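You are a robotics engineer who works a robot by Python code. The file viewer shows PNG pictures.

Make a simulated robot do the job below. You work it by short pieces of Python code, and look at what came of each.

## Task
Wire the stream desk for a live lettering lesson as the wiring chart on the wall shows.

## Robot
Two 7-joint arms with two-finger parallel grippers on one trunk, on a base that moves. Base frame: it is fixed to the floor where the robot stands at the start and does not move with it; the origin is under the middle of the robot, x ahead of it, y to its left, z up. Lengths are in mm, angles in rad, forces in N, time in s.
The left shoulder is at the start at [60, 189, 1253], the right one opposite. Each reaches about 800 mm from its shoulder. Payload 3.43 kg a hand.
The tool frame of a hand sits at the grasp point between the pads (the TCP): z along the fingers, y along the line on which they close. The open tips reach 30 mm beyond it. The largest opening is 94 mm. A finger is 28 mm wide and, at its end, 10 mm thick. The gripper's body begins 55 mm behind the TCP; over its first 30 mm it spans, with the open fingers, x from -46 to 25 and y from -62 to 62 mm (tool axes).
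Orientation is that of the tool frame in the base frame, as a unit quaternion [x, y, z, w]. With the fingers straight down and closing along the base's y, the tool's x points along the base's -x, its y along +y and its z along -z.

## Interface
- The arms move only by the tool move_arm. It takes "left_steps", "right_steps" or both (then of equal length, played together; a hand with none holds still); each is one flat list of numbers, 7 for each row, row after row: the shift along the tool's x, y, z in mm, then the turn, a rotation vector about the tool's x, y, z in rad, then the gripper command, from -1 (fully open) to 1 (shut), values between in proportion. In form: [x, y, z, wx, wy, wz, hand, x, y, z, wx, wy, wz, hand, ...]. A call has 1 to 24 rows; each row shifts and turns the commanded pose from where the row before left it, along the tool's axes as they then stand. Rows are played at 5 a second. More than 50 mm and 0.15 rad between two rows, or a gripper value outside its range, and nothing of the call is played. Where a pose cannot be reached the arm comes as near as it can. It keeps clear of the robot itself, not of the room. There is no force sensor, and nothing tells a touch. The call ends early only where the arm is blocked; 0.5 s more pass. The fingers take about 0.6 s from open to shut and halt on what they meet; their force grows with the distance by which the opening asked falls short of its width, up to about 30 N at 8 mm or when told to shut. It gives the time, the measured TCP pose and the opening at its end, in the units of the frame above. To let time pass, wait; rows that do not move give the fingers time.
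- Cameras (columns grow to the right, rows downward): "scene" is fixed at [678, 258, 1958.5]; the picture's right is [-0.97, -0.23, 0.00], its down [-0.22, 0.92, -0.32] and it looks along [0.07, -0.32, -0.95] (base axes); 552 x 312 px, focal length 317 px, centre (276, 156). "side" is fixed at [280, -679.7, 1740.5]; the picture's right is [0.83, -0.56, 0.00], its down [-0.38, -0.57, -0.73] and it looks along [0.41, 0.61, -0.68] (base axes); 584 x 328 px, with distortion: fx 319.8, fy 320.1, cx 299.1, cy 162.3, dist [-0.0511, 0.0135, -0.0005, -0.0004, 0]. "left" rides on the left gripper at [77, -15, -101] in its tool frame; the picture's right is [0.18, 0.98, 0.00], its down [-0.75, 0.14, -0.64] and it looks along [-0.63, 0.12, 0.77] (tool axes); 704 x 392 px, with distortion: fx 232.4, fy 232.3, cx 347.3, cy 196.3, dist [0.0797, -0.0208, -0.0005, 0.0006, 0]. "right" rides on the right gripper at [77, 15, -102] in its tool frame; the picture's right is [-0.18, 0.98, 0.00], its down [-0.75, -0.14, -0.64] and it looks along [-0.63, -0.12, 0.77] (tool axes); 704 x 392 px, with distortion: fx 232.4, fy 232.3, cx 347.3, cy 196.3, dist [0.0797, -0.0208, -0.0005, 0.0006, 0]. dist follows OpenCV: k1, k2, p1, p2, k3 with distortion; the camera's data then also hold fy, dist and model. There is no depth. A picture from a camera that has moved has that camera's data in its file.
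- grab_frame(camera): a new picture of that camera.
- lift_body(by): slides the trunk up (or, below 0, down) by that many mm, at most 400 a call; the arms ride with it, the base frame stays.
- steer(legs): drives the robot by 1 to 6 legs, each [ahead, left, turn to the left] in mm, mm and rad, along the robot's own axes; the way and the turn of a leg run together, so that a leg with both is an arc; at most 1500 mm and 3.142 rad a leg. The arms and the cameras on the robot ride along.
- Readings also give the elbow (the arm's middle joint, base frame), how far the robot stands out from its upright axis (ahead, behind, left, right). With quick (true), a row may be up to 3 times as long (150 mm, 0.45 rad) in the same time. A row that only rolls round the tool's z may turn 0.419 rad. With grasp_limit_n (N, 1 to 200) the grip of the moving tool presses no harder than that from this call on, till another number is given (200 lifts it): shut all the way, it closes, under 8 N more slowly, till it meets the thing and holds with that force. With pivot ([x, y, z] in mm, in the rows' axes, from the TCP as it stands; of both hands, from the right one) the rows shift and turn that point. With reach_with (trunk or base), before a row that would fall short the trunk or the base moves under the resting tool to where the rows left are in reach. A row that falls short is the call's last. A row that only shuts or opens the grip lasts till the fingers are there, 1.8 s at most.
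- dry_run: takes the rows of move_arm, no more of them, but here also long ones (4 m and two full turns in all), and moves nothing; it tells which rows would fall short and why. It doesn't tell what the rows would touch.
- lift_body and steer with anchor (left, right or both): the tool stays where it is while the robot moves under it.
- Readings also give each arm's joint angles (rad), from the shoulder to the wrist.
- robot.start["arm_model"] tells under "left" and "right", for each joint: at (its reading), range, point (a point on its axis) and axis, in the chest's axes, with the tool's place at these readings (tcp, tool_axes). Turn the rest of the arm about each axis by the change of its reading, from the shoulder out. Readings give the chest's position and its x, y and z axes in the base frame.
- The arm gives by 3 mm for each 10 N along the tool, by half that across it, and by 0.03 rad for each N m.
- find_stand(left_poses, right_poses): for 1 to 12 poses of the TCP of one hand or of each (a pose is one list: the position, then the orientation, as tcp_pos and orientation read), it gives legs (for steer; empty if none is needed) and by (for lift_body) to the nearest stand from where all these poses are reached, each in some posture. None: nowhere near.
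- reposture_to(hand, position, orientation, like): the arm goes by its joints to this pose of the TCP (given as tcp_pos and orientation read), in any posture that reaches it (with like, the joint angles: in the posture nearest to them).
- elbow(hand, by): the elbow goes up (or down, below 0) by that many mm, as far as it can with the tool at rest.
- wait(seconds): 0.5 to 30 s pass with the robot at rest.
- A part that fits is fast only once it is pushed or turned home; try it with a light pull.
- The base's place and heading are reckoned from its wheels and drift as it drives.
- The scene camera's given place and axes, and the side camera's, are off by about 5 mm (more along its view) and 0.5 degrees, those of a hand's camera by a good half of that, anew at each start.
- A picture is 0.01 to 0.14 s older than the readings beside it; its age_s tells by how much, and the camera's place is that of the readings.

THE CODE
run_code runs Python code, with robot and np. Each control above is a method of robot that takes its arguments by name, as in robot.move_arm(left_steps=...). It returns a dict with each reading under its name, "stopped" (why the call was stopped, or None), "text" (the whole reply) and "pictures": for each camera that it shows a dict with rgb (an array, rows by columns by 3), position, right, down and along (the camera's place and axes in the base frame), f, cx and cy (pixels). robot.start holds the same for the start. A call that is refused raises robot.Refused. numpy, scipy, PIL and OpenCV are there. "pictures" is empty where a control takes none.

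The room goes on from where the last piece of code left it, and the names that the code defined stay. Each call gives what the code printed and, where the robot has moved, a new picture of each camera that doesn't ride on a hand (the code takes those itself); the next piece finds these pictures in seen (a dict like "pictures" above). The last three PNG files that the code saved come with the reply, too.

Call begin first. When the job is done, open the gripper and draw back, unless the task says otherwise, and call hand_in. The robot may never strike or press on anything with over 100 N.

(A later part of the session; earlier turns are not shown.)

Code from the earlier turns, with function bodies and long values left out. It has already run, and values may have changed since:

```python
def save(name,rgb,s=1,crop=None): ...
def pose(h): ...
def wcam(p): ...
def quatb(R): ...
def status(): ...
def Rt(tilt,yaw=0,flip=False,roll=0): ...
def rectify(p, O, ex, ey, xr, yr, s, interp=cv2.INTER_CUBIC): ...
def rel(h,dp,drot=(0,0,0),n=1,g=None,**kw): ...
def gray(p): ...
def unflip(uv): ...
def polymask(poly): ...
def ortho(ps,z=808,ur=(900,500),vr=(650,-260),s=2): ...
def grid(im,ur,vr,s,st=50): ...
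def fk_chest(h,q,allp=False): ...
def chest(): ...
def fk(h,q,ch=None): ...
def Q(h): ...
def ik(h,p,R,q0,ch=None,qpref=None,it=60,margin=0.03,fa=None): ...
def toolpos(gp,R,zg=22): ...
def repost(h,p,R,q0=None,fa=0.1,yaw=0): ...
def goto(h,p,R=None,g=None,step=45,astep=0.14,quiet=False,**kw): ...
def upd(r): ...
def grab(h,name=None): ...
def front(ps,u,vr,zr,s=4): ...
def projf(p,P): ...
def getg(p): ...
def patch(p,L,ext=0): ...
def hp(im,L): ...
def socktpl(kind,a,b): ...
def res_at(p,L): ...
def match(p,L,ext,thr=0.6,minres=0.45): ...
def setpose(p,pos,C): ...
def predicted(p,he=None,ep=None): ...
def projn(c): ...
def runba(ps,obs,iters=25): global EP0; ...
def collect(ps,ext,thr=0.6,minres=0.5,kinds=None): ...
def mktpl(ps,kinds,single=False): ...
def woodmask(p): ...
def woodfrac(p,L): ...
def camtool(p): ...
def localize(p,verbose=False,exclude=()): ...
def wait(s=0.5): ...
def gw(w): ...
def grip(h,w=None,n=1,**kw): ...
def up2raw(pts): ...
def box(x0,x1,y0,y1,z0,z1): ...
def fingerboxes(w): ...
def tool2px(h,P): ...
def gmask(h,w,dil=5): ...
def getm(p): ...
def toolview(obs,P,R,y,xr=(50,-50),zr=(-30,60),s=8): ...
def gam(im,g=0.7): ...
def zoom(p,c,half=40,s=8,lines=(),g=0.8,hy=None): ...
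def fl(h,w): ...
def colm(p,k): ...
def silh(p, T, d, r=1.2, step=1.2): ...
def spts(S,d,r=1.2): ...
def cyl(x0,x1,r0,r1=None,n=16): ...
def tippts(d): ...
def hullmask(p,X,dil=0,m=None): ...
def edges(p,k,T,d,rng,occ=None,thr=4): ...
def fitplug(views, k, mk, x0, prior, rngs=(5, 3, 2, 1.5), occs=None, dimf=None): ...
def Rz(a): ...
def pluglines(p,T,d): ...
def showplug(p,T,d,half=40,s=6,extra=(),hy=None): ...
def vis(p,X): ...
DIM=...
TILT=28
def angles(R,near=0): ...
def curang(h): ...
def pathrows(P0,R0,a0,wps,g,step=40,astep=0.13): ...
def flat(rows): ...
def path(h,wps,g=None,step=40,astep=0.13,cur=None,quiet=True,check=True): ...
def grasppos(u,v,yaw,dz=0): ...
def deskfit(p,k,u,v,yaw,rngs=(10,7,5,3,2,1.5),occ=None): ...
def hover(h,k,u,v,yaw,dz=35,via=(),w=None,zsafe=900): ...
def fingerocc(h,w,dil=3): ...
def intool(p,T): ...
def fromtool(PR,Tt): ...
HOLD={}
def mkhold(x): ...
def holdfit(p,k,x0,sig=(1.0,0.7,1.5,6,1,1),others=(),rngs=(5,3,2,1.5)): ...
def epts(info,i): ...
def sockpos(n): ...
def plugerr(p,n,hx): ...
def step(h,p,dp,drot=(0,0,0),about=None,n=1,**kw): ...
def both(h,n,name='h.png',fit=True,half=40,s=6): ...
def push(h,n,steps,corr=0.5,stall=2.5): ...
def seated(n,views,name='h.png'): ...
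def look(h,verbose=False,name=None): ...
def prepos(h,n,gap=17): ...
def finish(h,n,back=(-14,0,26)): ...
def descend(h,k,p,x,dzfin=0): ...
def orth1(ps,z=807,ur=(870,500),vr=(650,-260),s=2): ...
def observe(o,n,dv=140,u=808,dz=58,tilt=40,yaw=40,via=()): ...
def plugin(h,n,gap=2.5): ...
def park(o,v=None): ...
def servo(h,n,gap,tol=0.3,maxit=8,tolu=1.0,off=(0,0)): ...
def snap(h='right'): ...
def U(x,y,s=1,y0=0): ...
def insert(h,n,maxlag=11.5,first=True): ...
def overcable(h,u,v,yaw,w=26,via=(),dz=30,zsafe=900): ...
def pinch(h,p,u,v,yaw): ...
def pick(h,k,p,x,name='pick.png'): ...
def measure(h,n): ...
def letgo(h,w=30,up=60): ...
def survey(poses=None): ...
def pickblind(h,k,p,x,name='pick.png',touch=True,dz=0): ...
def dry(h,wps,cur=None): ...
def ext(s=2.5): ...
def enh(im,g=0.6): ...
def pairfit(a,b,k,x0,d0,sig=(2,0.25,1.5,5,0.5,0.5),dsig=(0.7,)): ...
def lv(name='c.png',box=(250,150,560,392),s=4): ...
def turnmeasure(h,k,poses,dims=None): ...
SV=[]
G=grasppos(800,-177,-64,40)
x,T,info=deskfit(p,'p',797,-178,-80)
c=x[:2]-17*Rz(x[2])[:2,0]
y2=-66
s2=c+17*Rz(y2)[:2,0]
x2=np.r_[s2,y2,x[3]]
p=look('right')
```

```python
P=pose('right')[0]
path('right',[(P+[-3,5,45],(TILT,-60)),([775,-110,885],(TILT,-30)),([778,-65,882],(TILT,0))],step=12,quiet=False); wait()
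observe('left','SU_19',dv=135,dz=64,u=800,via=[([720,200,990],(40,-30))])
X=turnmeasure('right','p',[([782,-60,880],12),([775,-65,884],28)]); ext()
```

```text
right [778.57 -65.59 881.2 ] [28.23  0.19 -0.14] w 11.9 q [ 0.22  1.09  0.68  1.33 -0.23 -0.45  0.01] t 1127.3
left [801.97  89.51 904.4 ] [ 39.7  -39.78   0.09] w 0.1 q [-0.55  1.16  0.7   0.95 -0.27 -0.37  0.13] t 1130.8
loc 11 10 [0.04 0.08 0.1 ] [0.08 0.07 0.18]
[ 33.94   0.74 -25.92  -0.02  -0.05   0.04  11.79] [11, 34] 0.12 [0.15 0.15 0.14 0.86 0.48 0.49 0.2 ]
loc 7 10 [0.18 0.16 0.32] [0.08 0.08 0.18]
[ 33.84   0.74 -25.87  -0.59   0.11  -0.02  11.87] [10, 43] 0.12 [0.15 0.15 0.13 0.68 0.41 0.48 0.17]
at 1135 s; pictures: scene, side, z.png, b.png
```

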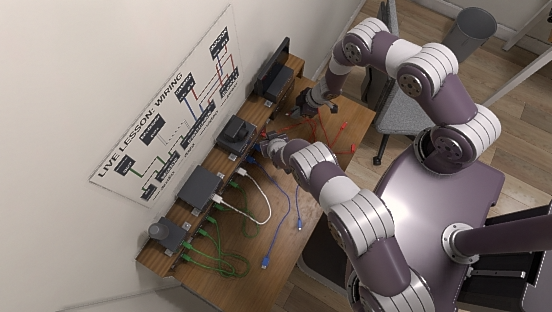

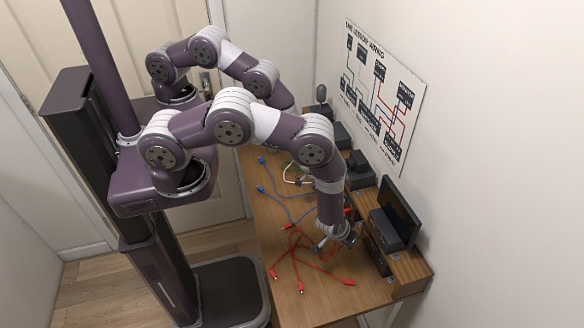

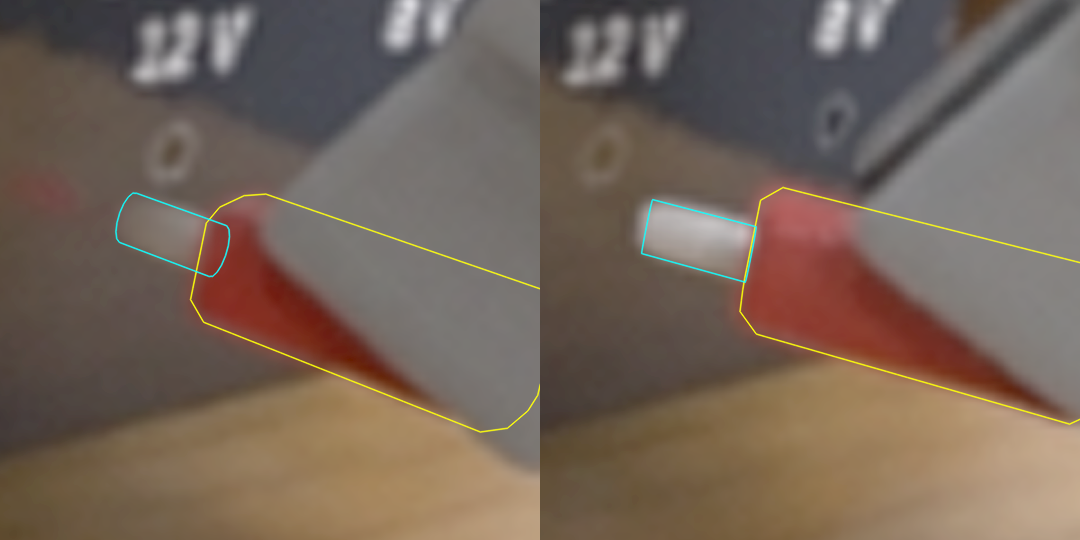

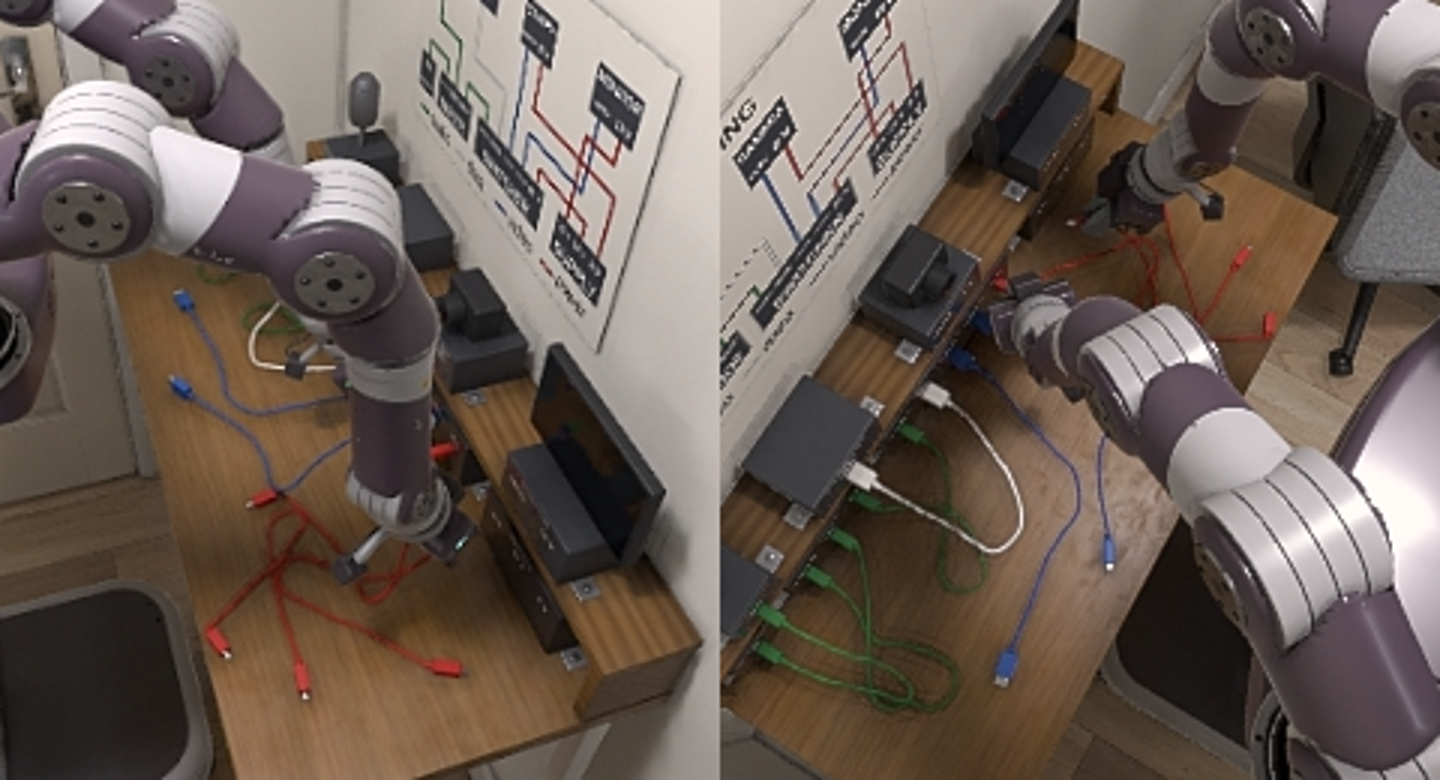

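```python
HOLD['right']=np.array([33.9,0.82,-25.9,-0.3,0,0])
pp=prepos('right','SU_19')
path('right',[([780,-50,876],(TILT,0)),(pp,(TILT,0))],step=12); wait()
plugin('right','SU_19')
```

```text
servo 3 [-2.13  0.15  0.11] rot [-0.21  0.4  -0.12] loc 4 sd [0.13 0.22 0.29]
 push lag 0.2 tip [ 0.17 -0.11 -0.18] rot [-0.17  0.38 -0.05] loc 4 w 11.9
 push lag 2.0 tip [ 0.89 -0.13 -0.19] rot [-0.17  0.5  -0.04] loc 4 w 11.9
 push lag 3.3 tip [ 2.04 -0.05 -0.16] rot [-0.18  0.75 -0.13] loc 5 w 11.9
 push lag 4.6 tip [ 3.24  0.01 -0.14] rot [-0.26  1.01 -0.28] loc 4 w 11.9
 push lag 6.4 tip [ 4.02 -0.05 -0.15] rot [-0.19  1.12 -0.22] loc 5 w 11.9
 push lag 4.8 tip [ 8.07 -0.02 -0.21] rot [-0.21  0.77 -0.27] loc 4 w 11.9
 push lag 5.9 tip [ 8.47 -0.01 -0.21] rot [-0.19  1.03 -0.19] loc 4 w 11.9
 push lag 7.2 tip [ 8.68  0.01 -0.26] rot [-0.26  1.08 -0.34] loc 4 w 11.9
 push lag 8.7 tip [ 8.71  0.03 -0.27] rot [-0.27  1.18 -0.37] loc 4 w 11.9
home True
pull [ 8.67  0.01 -0.11] [-0.28  0.2  -0.18] moved -0.04
open (array([ 7.9 , -0.13,  1.07]), array([ 0.19,  0.17, -0.01]))
SU_19 shoulder offset [-1.23  0.37  0.35] rot [ 2.21 -0.53  0.82] [62, 54] 0.17 [0.19 0.1  0.15]
at 1154 s; pictures: scene, side, h.png
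```

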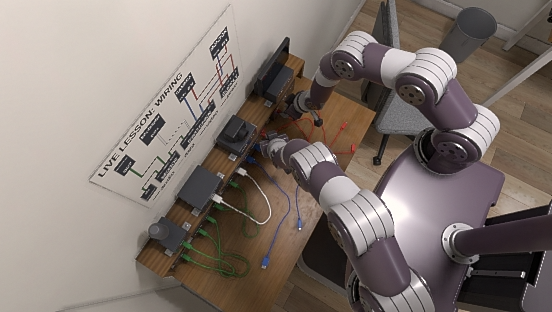

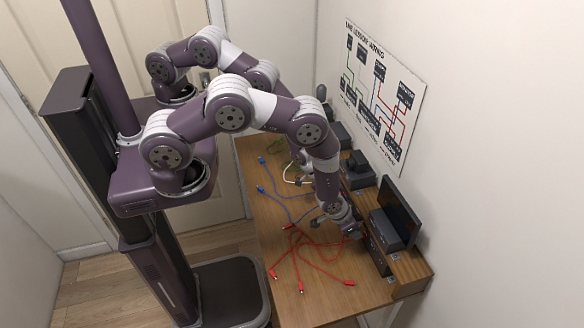

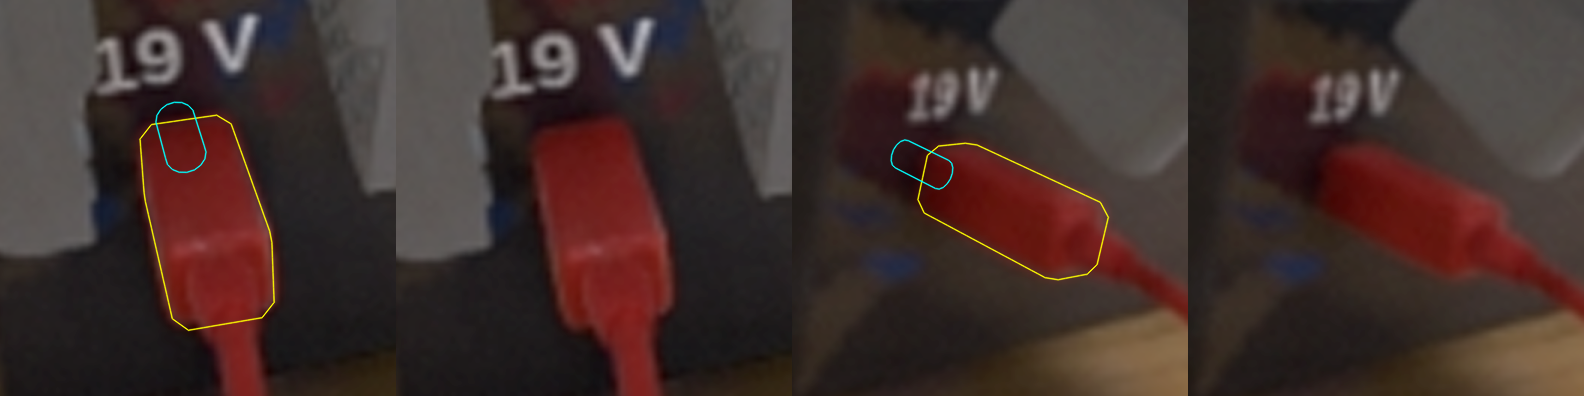

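```python
path('left',[(pose('left')[0]+[-30,10,25],curang('left'))]); wait(); L=look('left')
path('right',[([790,-130,905],(35,35))],g=-1.); wait(); Rr=look('right'); print(L['loc'],Rr['loc'])
seated('SU_19',[L,Rr]); seated('SW_12',[L,Rr],name=None)
path('left',[([720,200,990],(40,-30)),([715,330,1010],(40,-10))])
SV=[]
for P,a_ in [([680,-150,950],(TILT,0)),([590,-150,960],(TILT,60)),([600,-30,960],(TILT,70)),([600,60,960],(TILT,0))]:
    path('right',[(P,a_)],g=-1.); wait(); SV.append(look('right'))
save('o.png',orth1(SV,ur=(870,490),vr=(350,-260),s=2.4)); ext()
```

```text
12 6
SU_19 shoulder offset [-0.55  0.09  0.11] rot [-0.05  0.38  0.  ] [45, 52] 0.12 [0.16 0.16 0.13]
SW_12 shoulder offset [-0.49  0.02  0.34] rot [-0.21 -0.02 -0.3 ] [52, 1] 0.16 [0.29 0.2  0.21]
at 1171 s; pictures: scene, side, h.png, o.png, b.png
```

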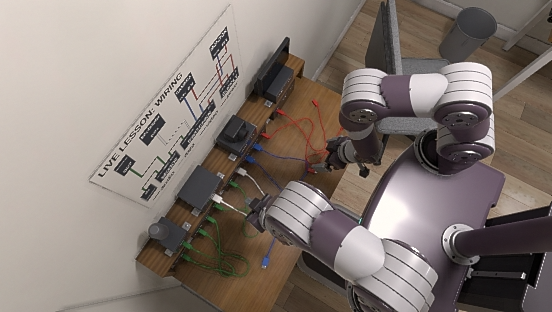

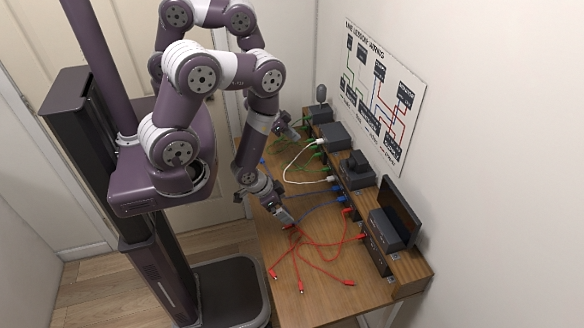

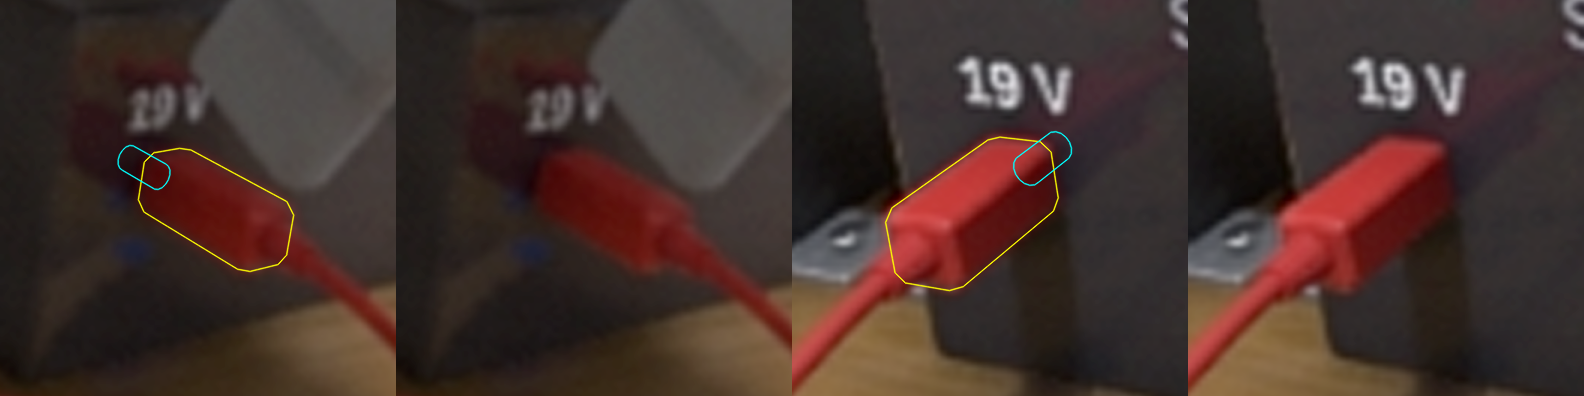

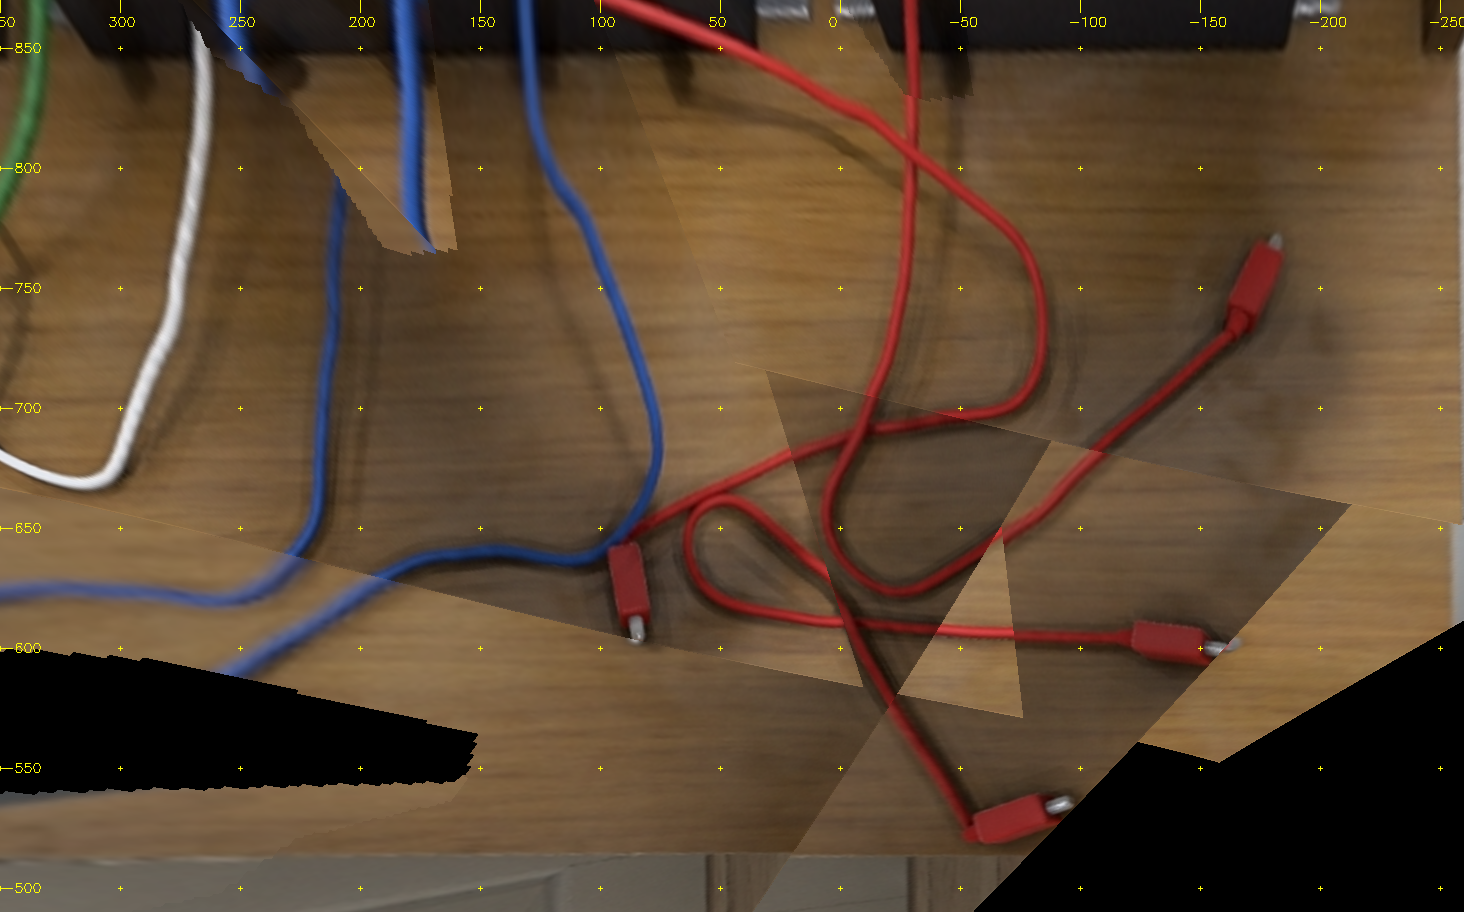

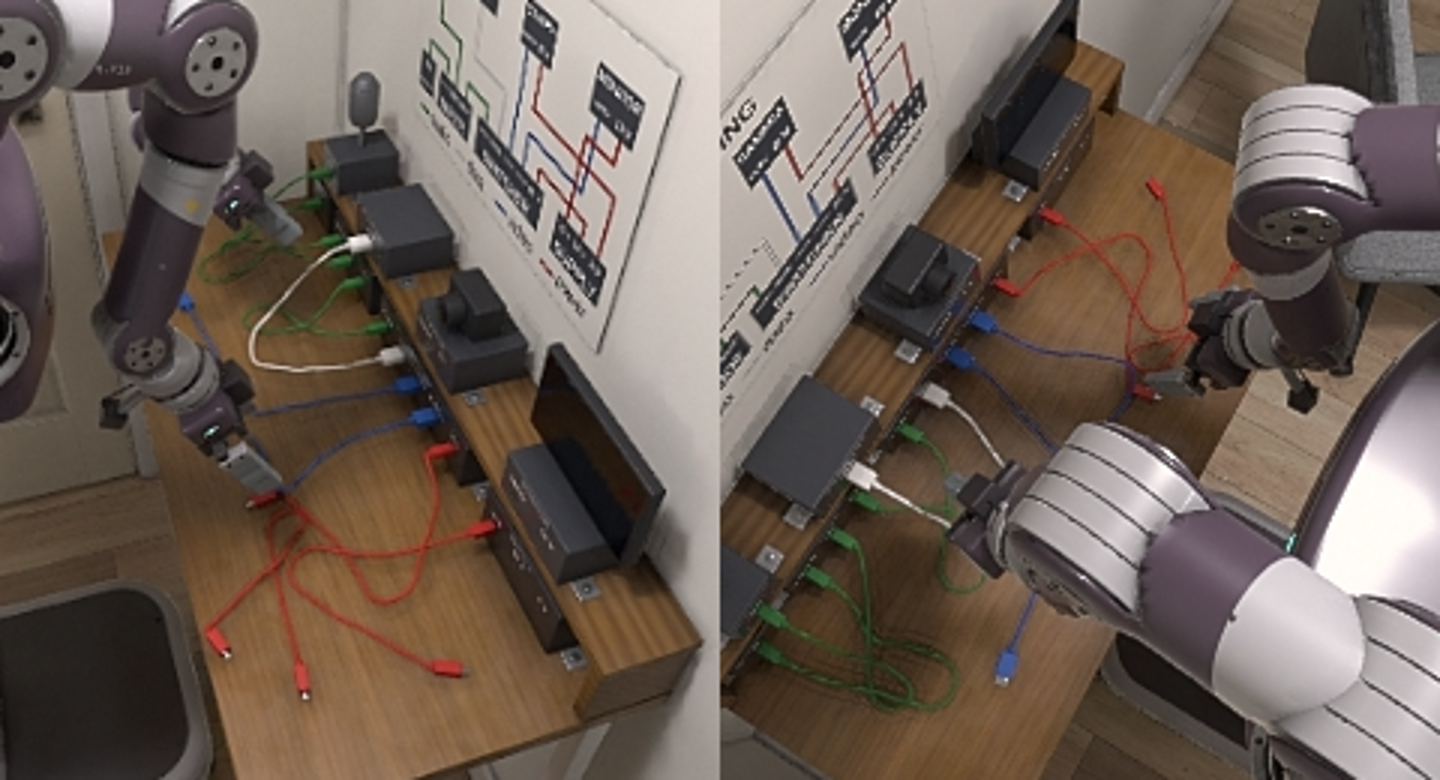

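```python
p=overcable('right',696,-48,-80,w=22,via=[([660,-20,960],(TILT,-40))],zsafe=910)
```

```text
right [697.05 -43.35 867.4 ] [ 28.13 -80.03   0.02] w 21.9 q [-0.13  1.19  0.55  1.41  1.51 -0.49  0.03] t 1174.7
at 1175 s; pictures: scene, side, h.png
```

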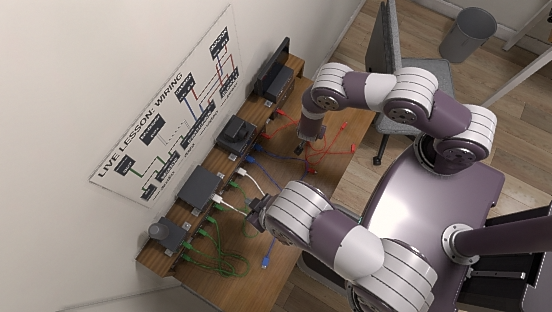

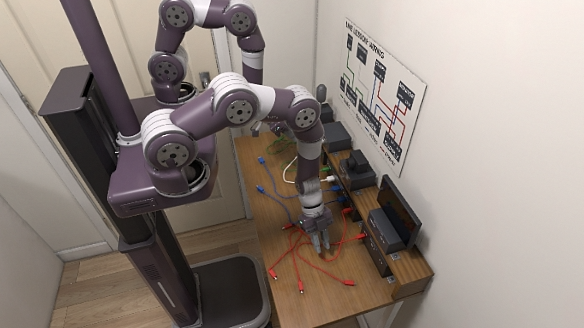

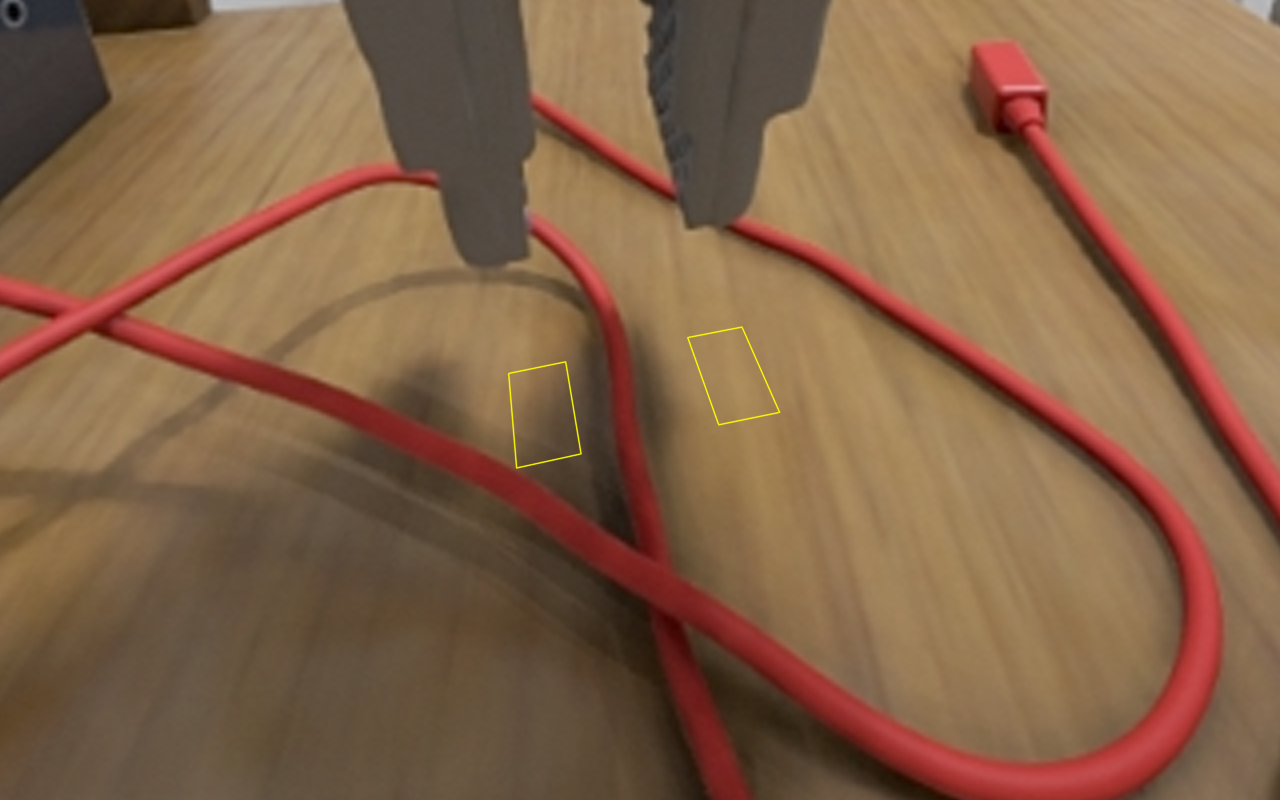

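```python
pinch('right',p,698,-52,-80)
ims=[]
for w_ in [([712,-100,850],(TILT,-75)),([740,-135,880],(TILT,-65))]:
    path('right',[w_],step=10); wait(); ims.append(snap('right'))
save('c.png',np.hstack(ims),1.3); ext()
```

```text
pinched 2.7
at 1184 s; pictures: scene, side, c.png, b.png
```

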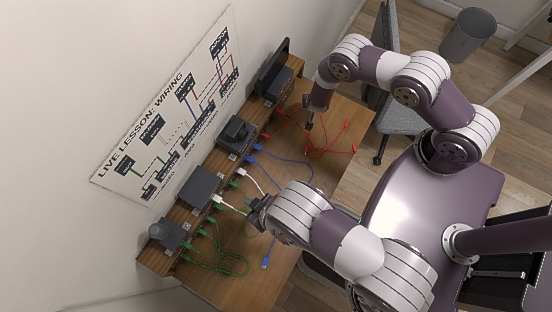

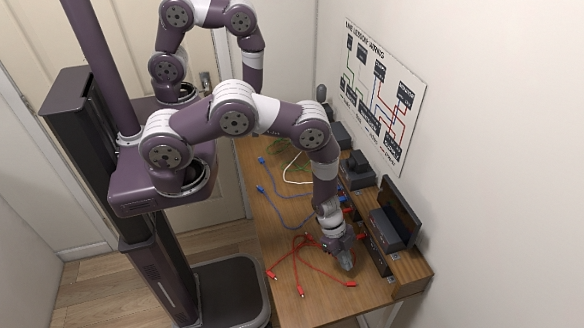

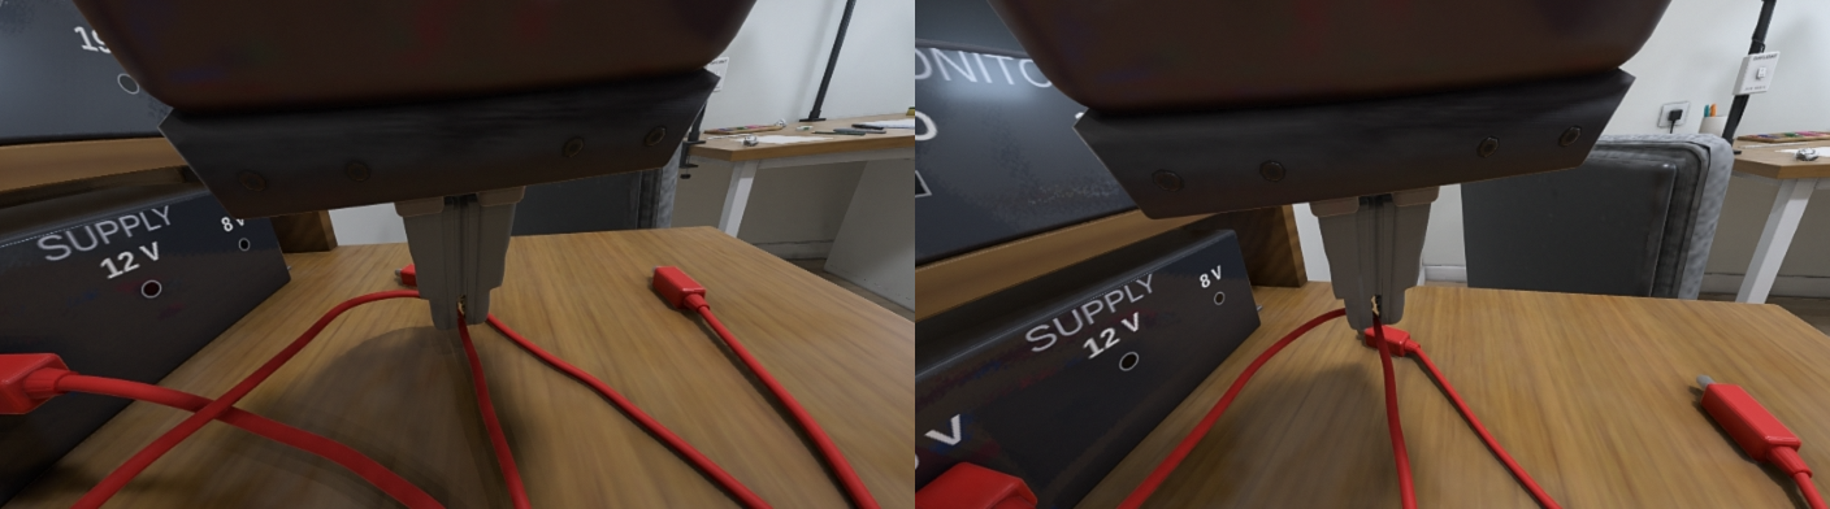

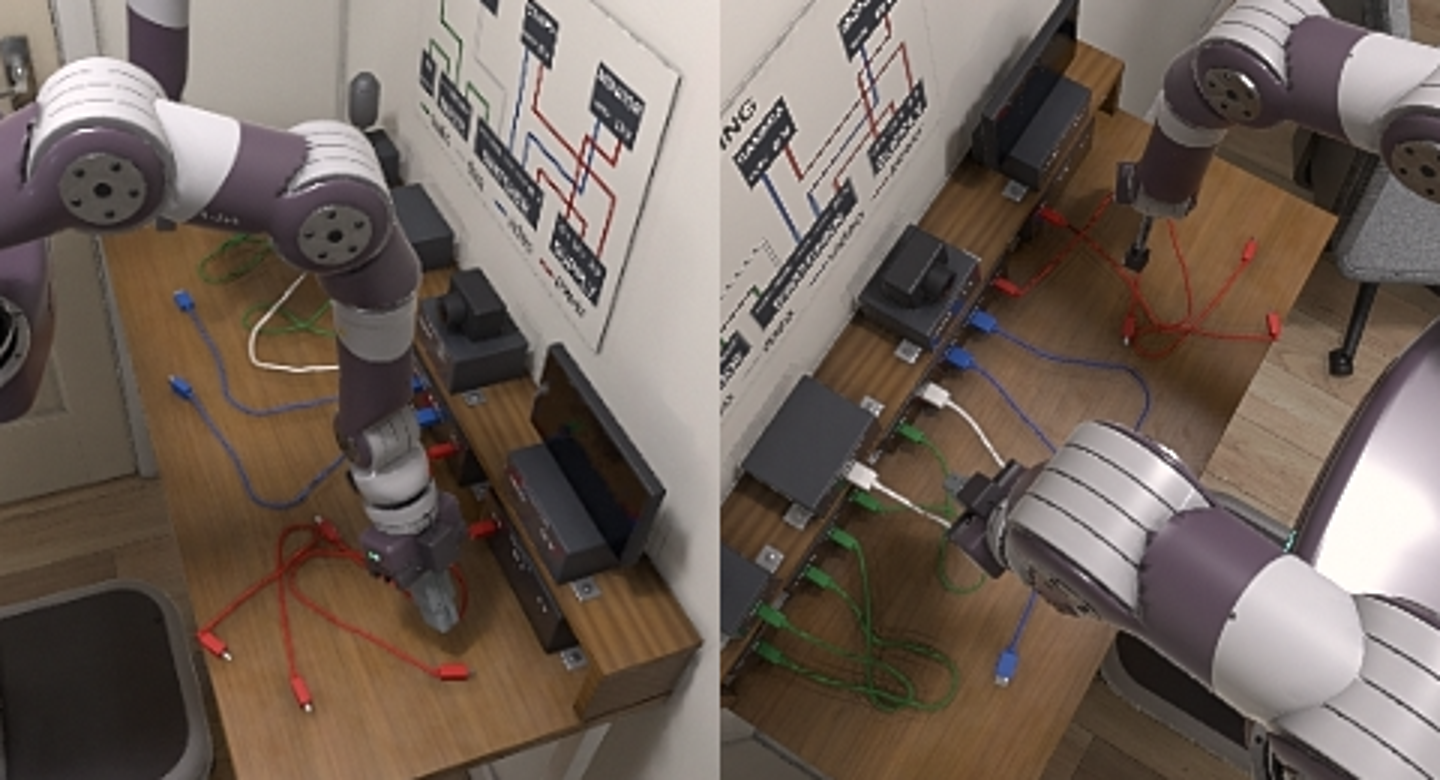

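```python
ims=[]
for w_ in [([760,-120,935],(TILT,-55)),([765,-108,985],(TILT,-45))]:
    path('right',[w_],step=8); wait(); ims.append(snap('right')); 
    if len(ims)==1:
        b0=robot.grab_frame(camera='scene')['pictures']['scene']['rgb']
save('c.png',np.hstack(ims),1.3); ext(); save('a.png',b0[70:200,250:390],5)
```

```text
at 1189 s; pictures: scene, side, c.png, b.png, a.png
```

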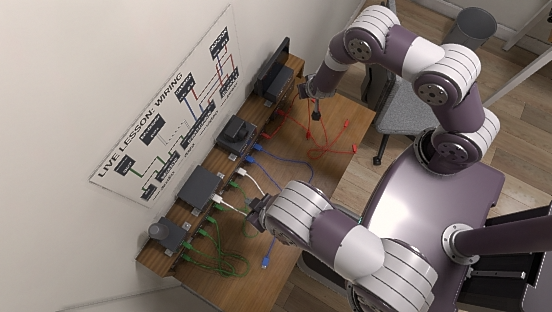

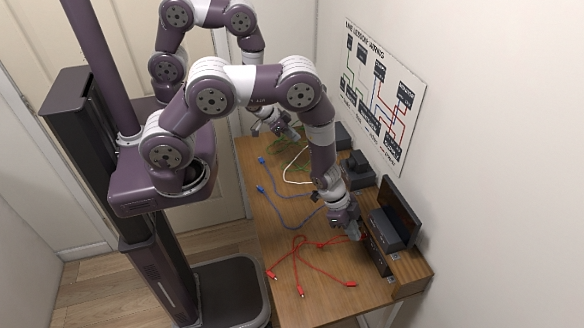

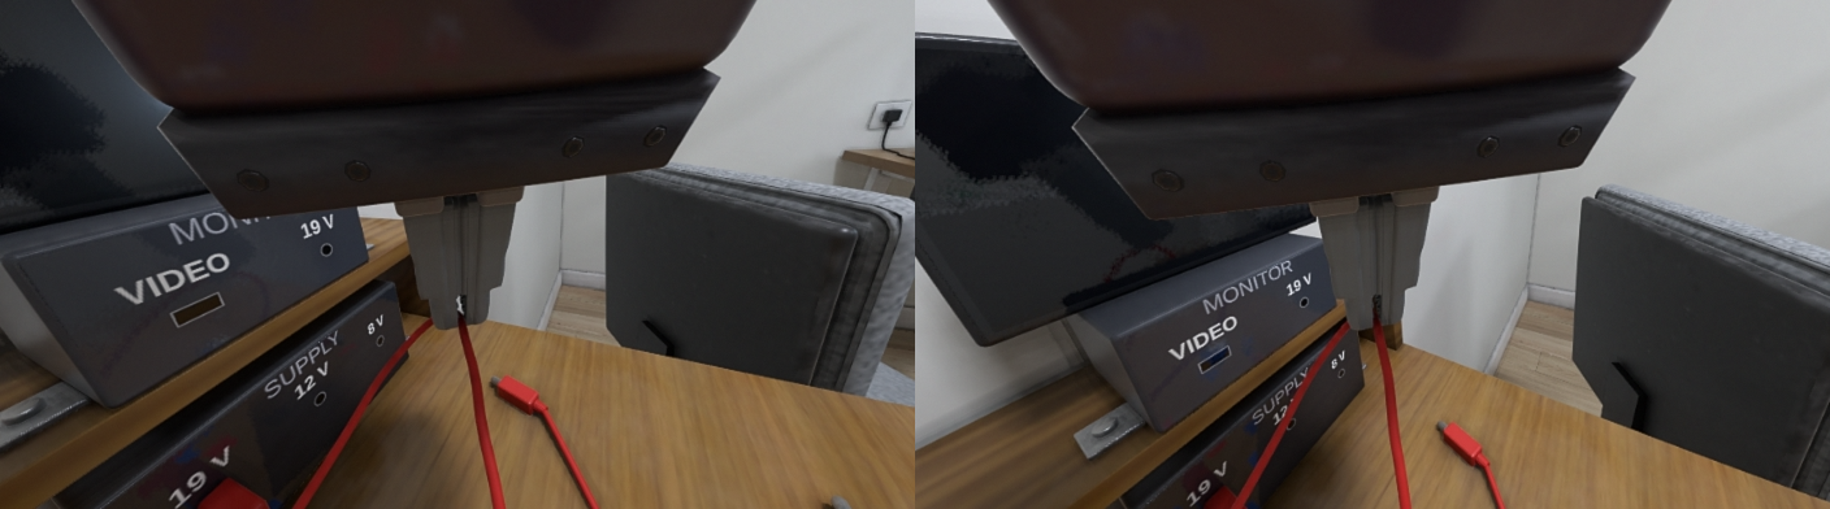

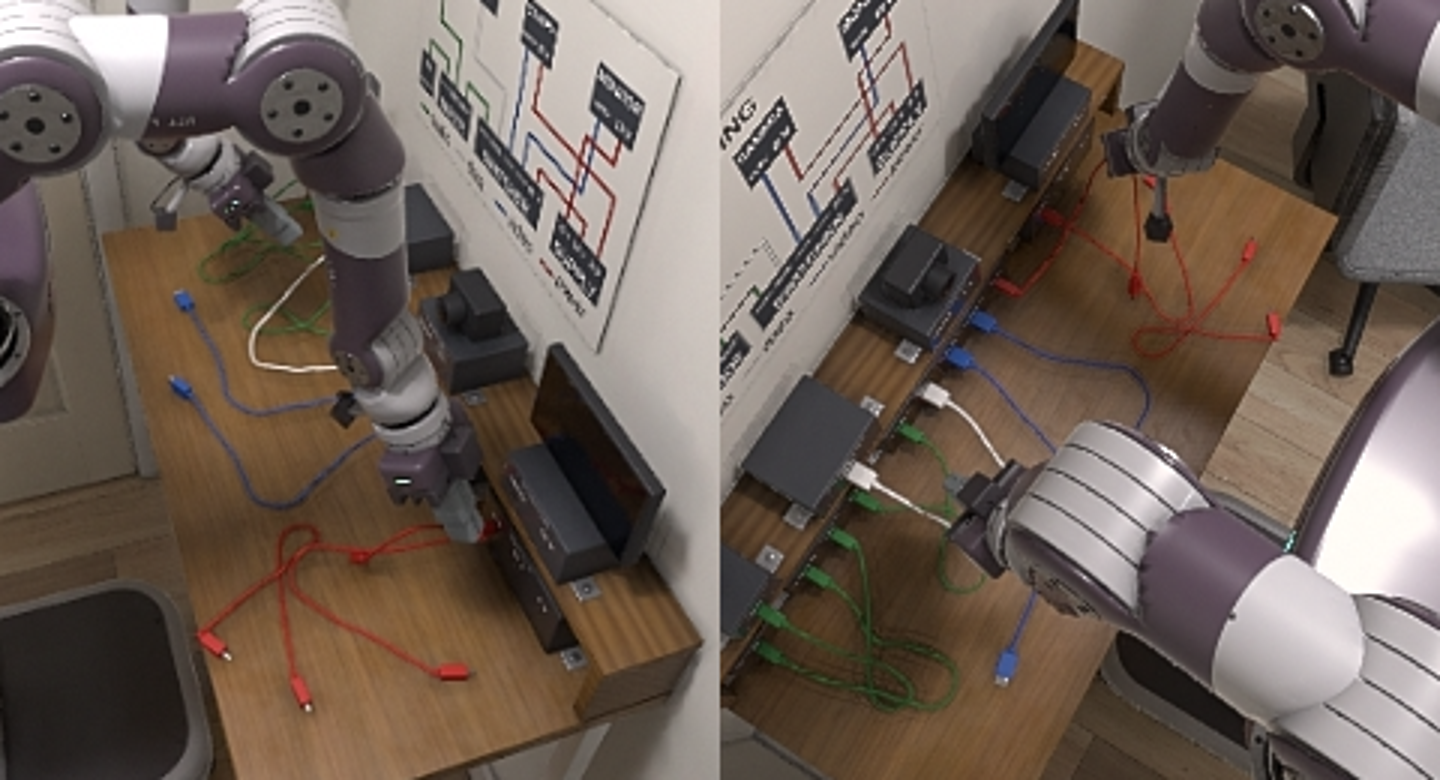

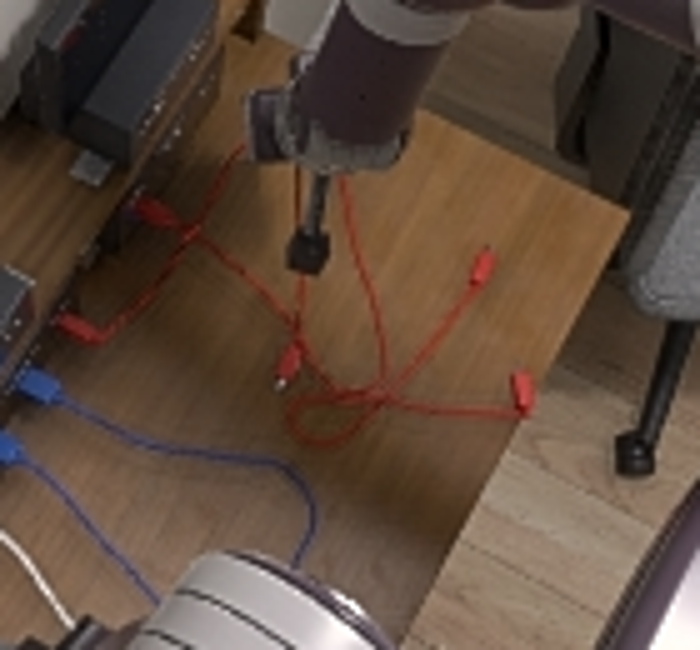

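```python
path('left',[([700,230,980],(35,-50)),([690,110,920],(35,-85))],g=-1.,quiet=False); wait()
L=look('left'); save('c.png',L['rgb'][::-1,::-1],2.3)
```

```text
left [688.94 105.32 919.  ] [ 34.85 -85.07  -0.19] w 94.1 q [-0.46  1.03  0.65  1.31 -1.24 -0.55  0.25] t 1191.3
at 1192 s; pictures: scene, side, c.png
```

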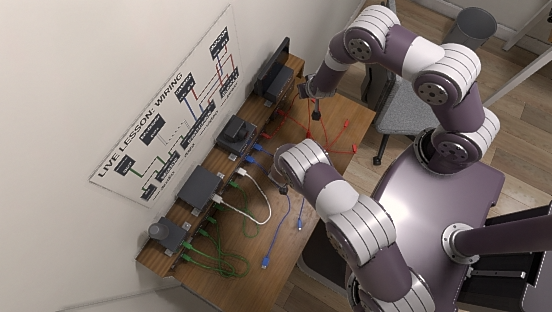

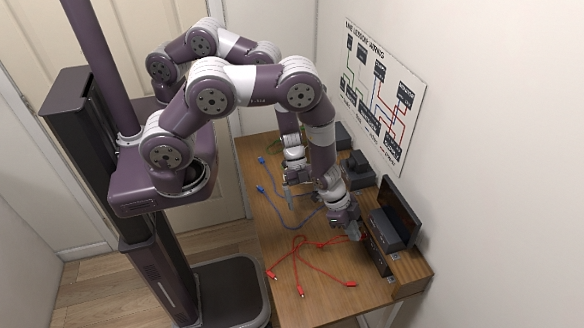

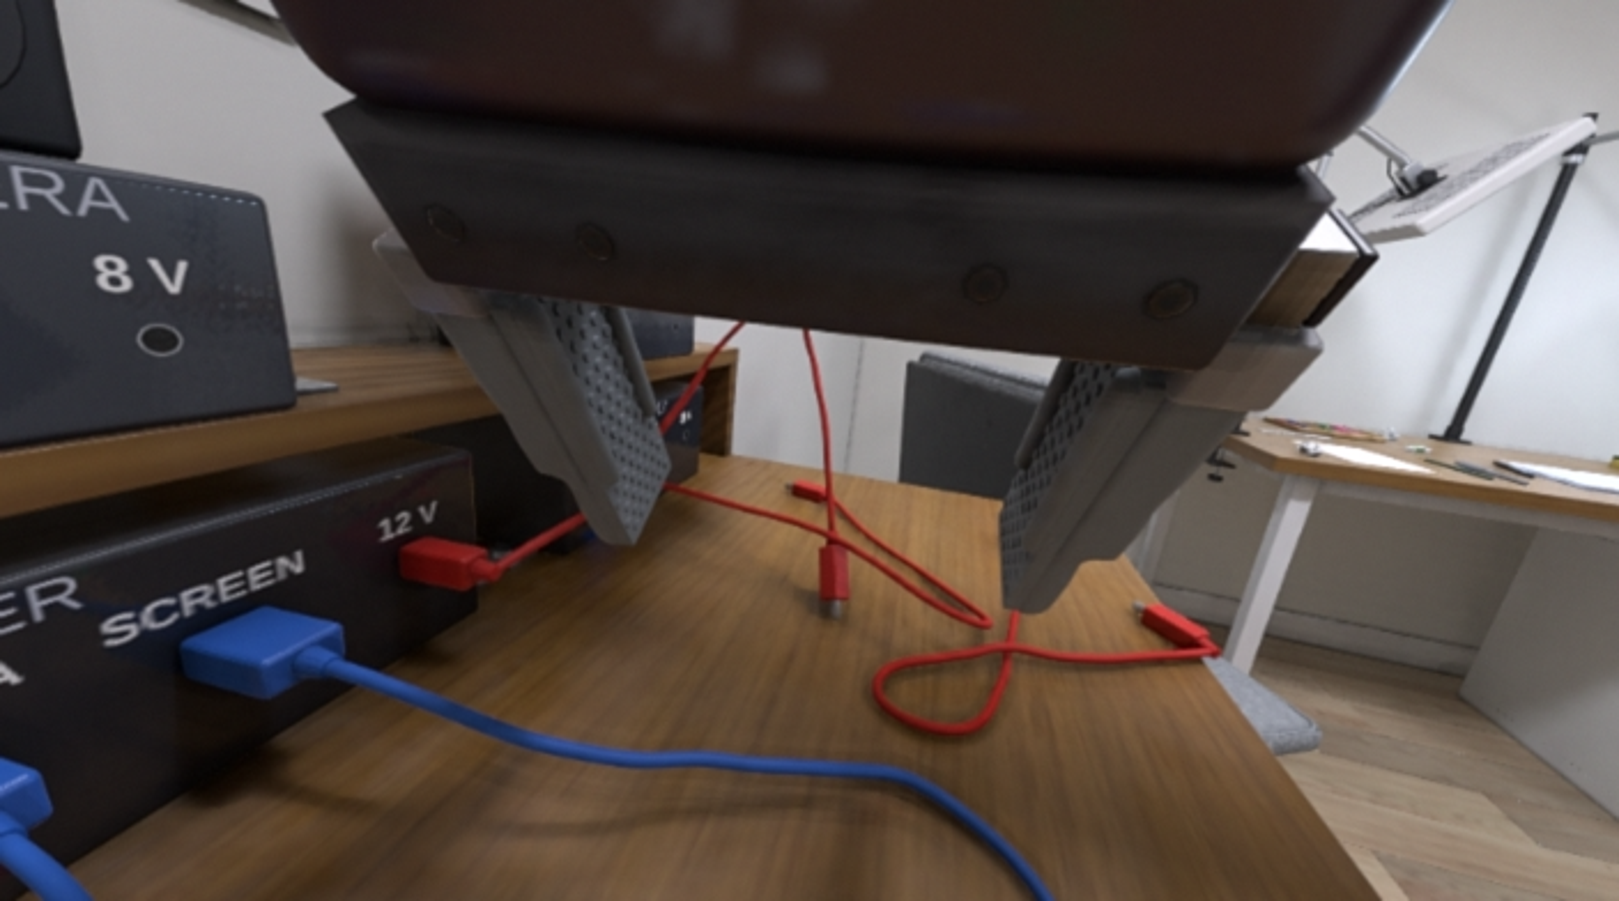

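```python
ims=[]
for w_ in [([765,-105,1010],(TILT,-40)),([770,-90,1035],(TILT,-35))]:
    path('right',[w_],step=8); wait(); ims.append(lv(box=(250,130,460,330)))
save('c.png',np.hstack(ims),3.5); ext()
```

```text
at 1196 s; pictures: scene, side, c.png, b.png
```

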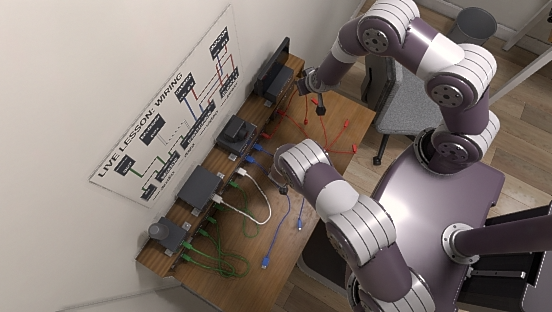

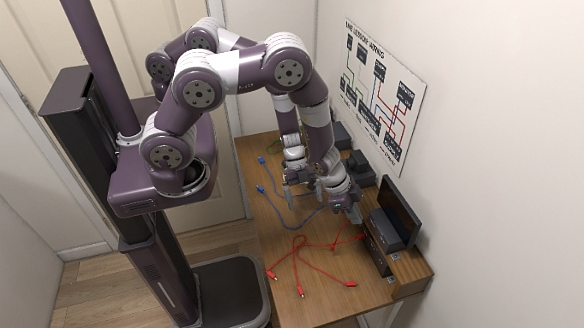

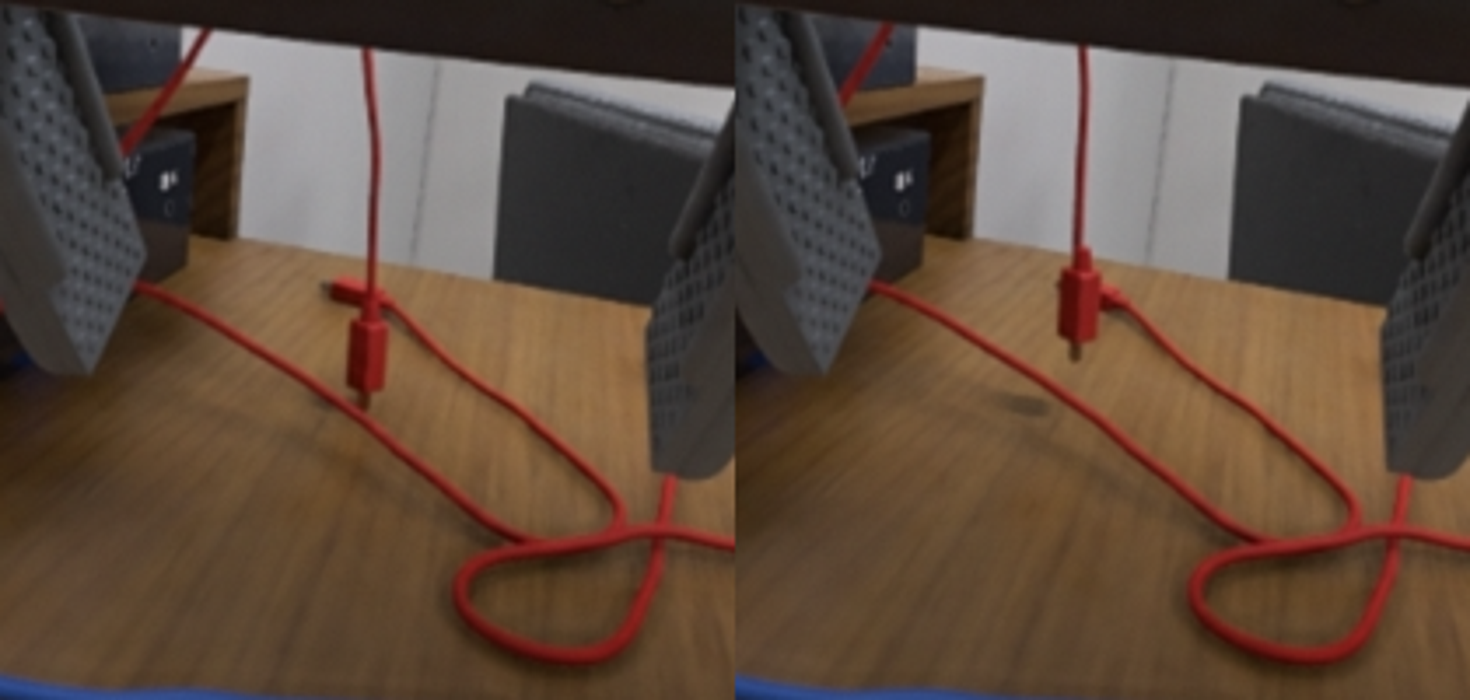

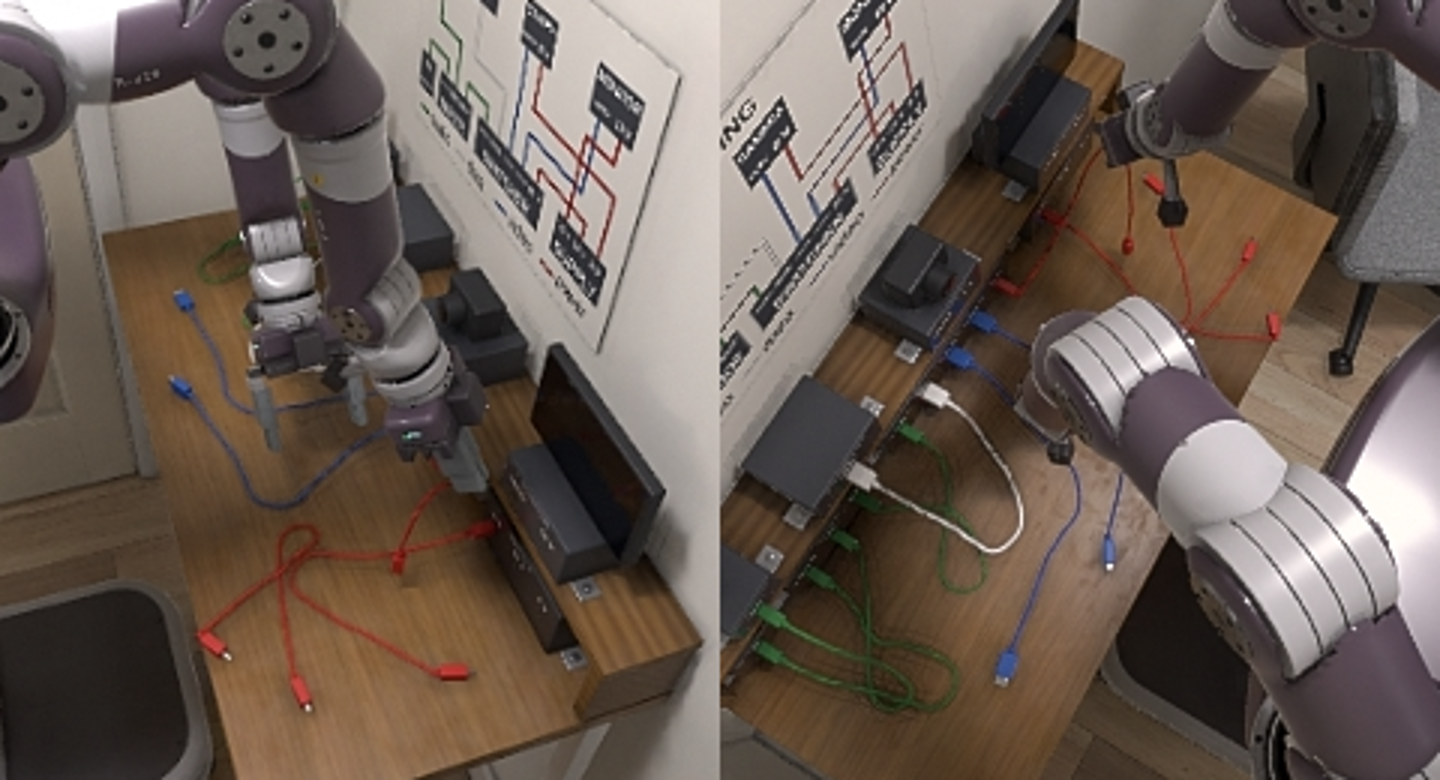

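```python
wp=[([790,-85,1030],(TILT,10)),([800,-90,1012],(TILT,30)),([780,-88,995],(TILT,35)),([745,-80,960],(TILT,40)),([715,-70,910],(TILT,45))]
print(dry('right',wp))
ims=[]
path('right',wp[:2],step=8); wait(); ims.append(lv(box=(230,130,480,330)))
path('right',wp[2:],step=8); wait(); ims.append(lv(box=(230,130,480,330)))
save('c.png',np.hstack(ims),3.5); ext()
```

```text
ok
at 1205 s; pictures: scene, side, c.png, b.png
```

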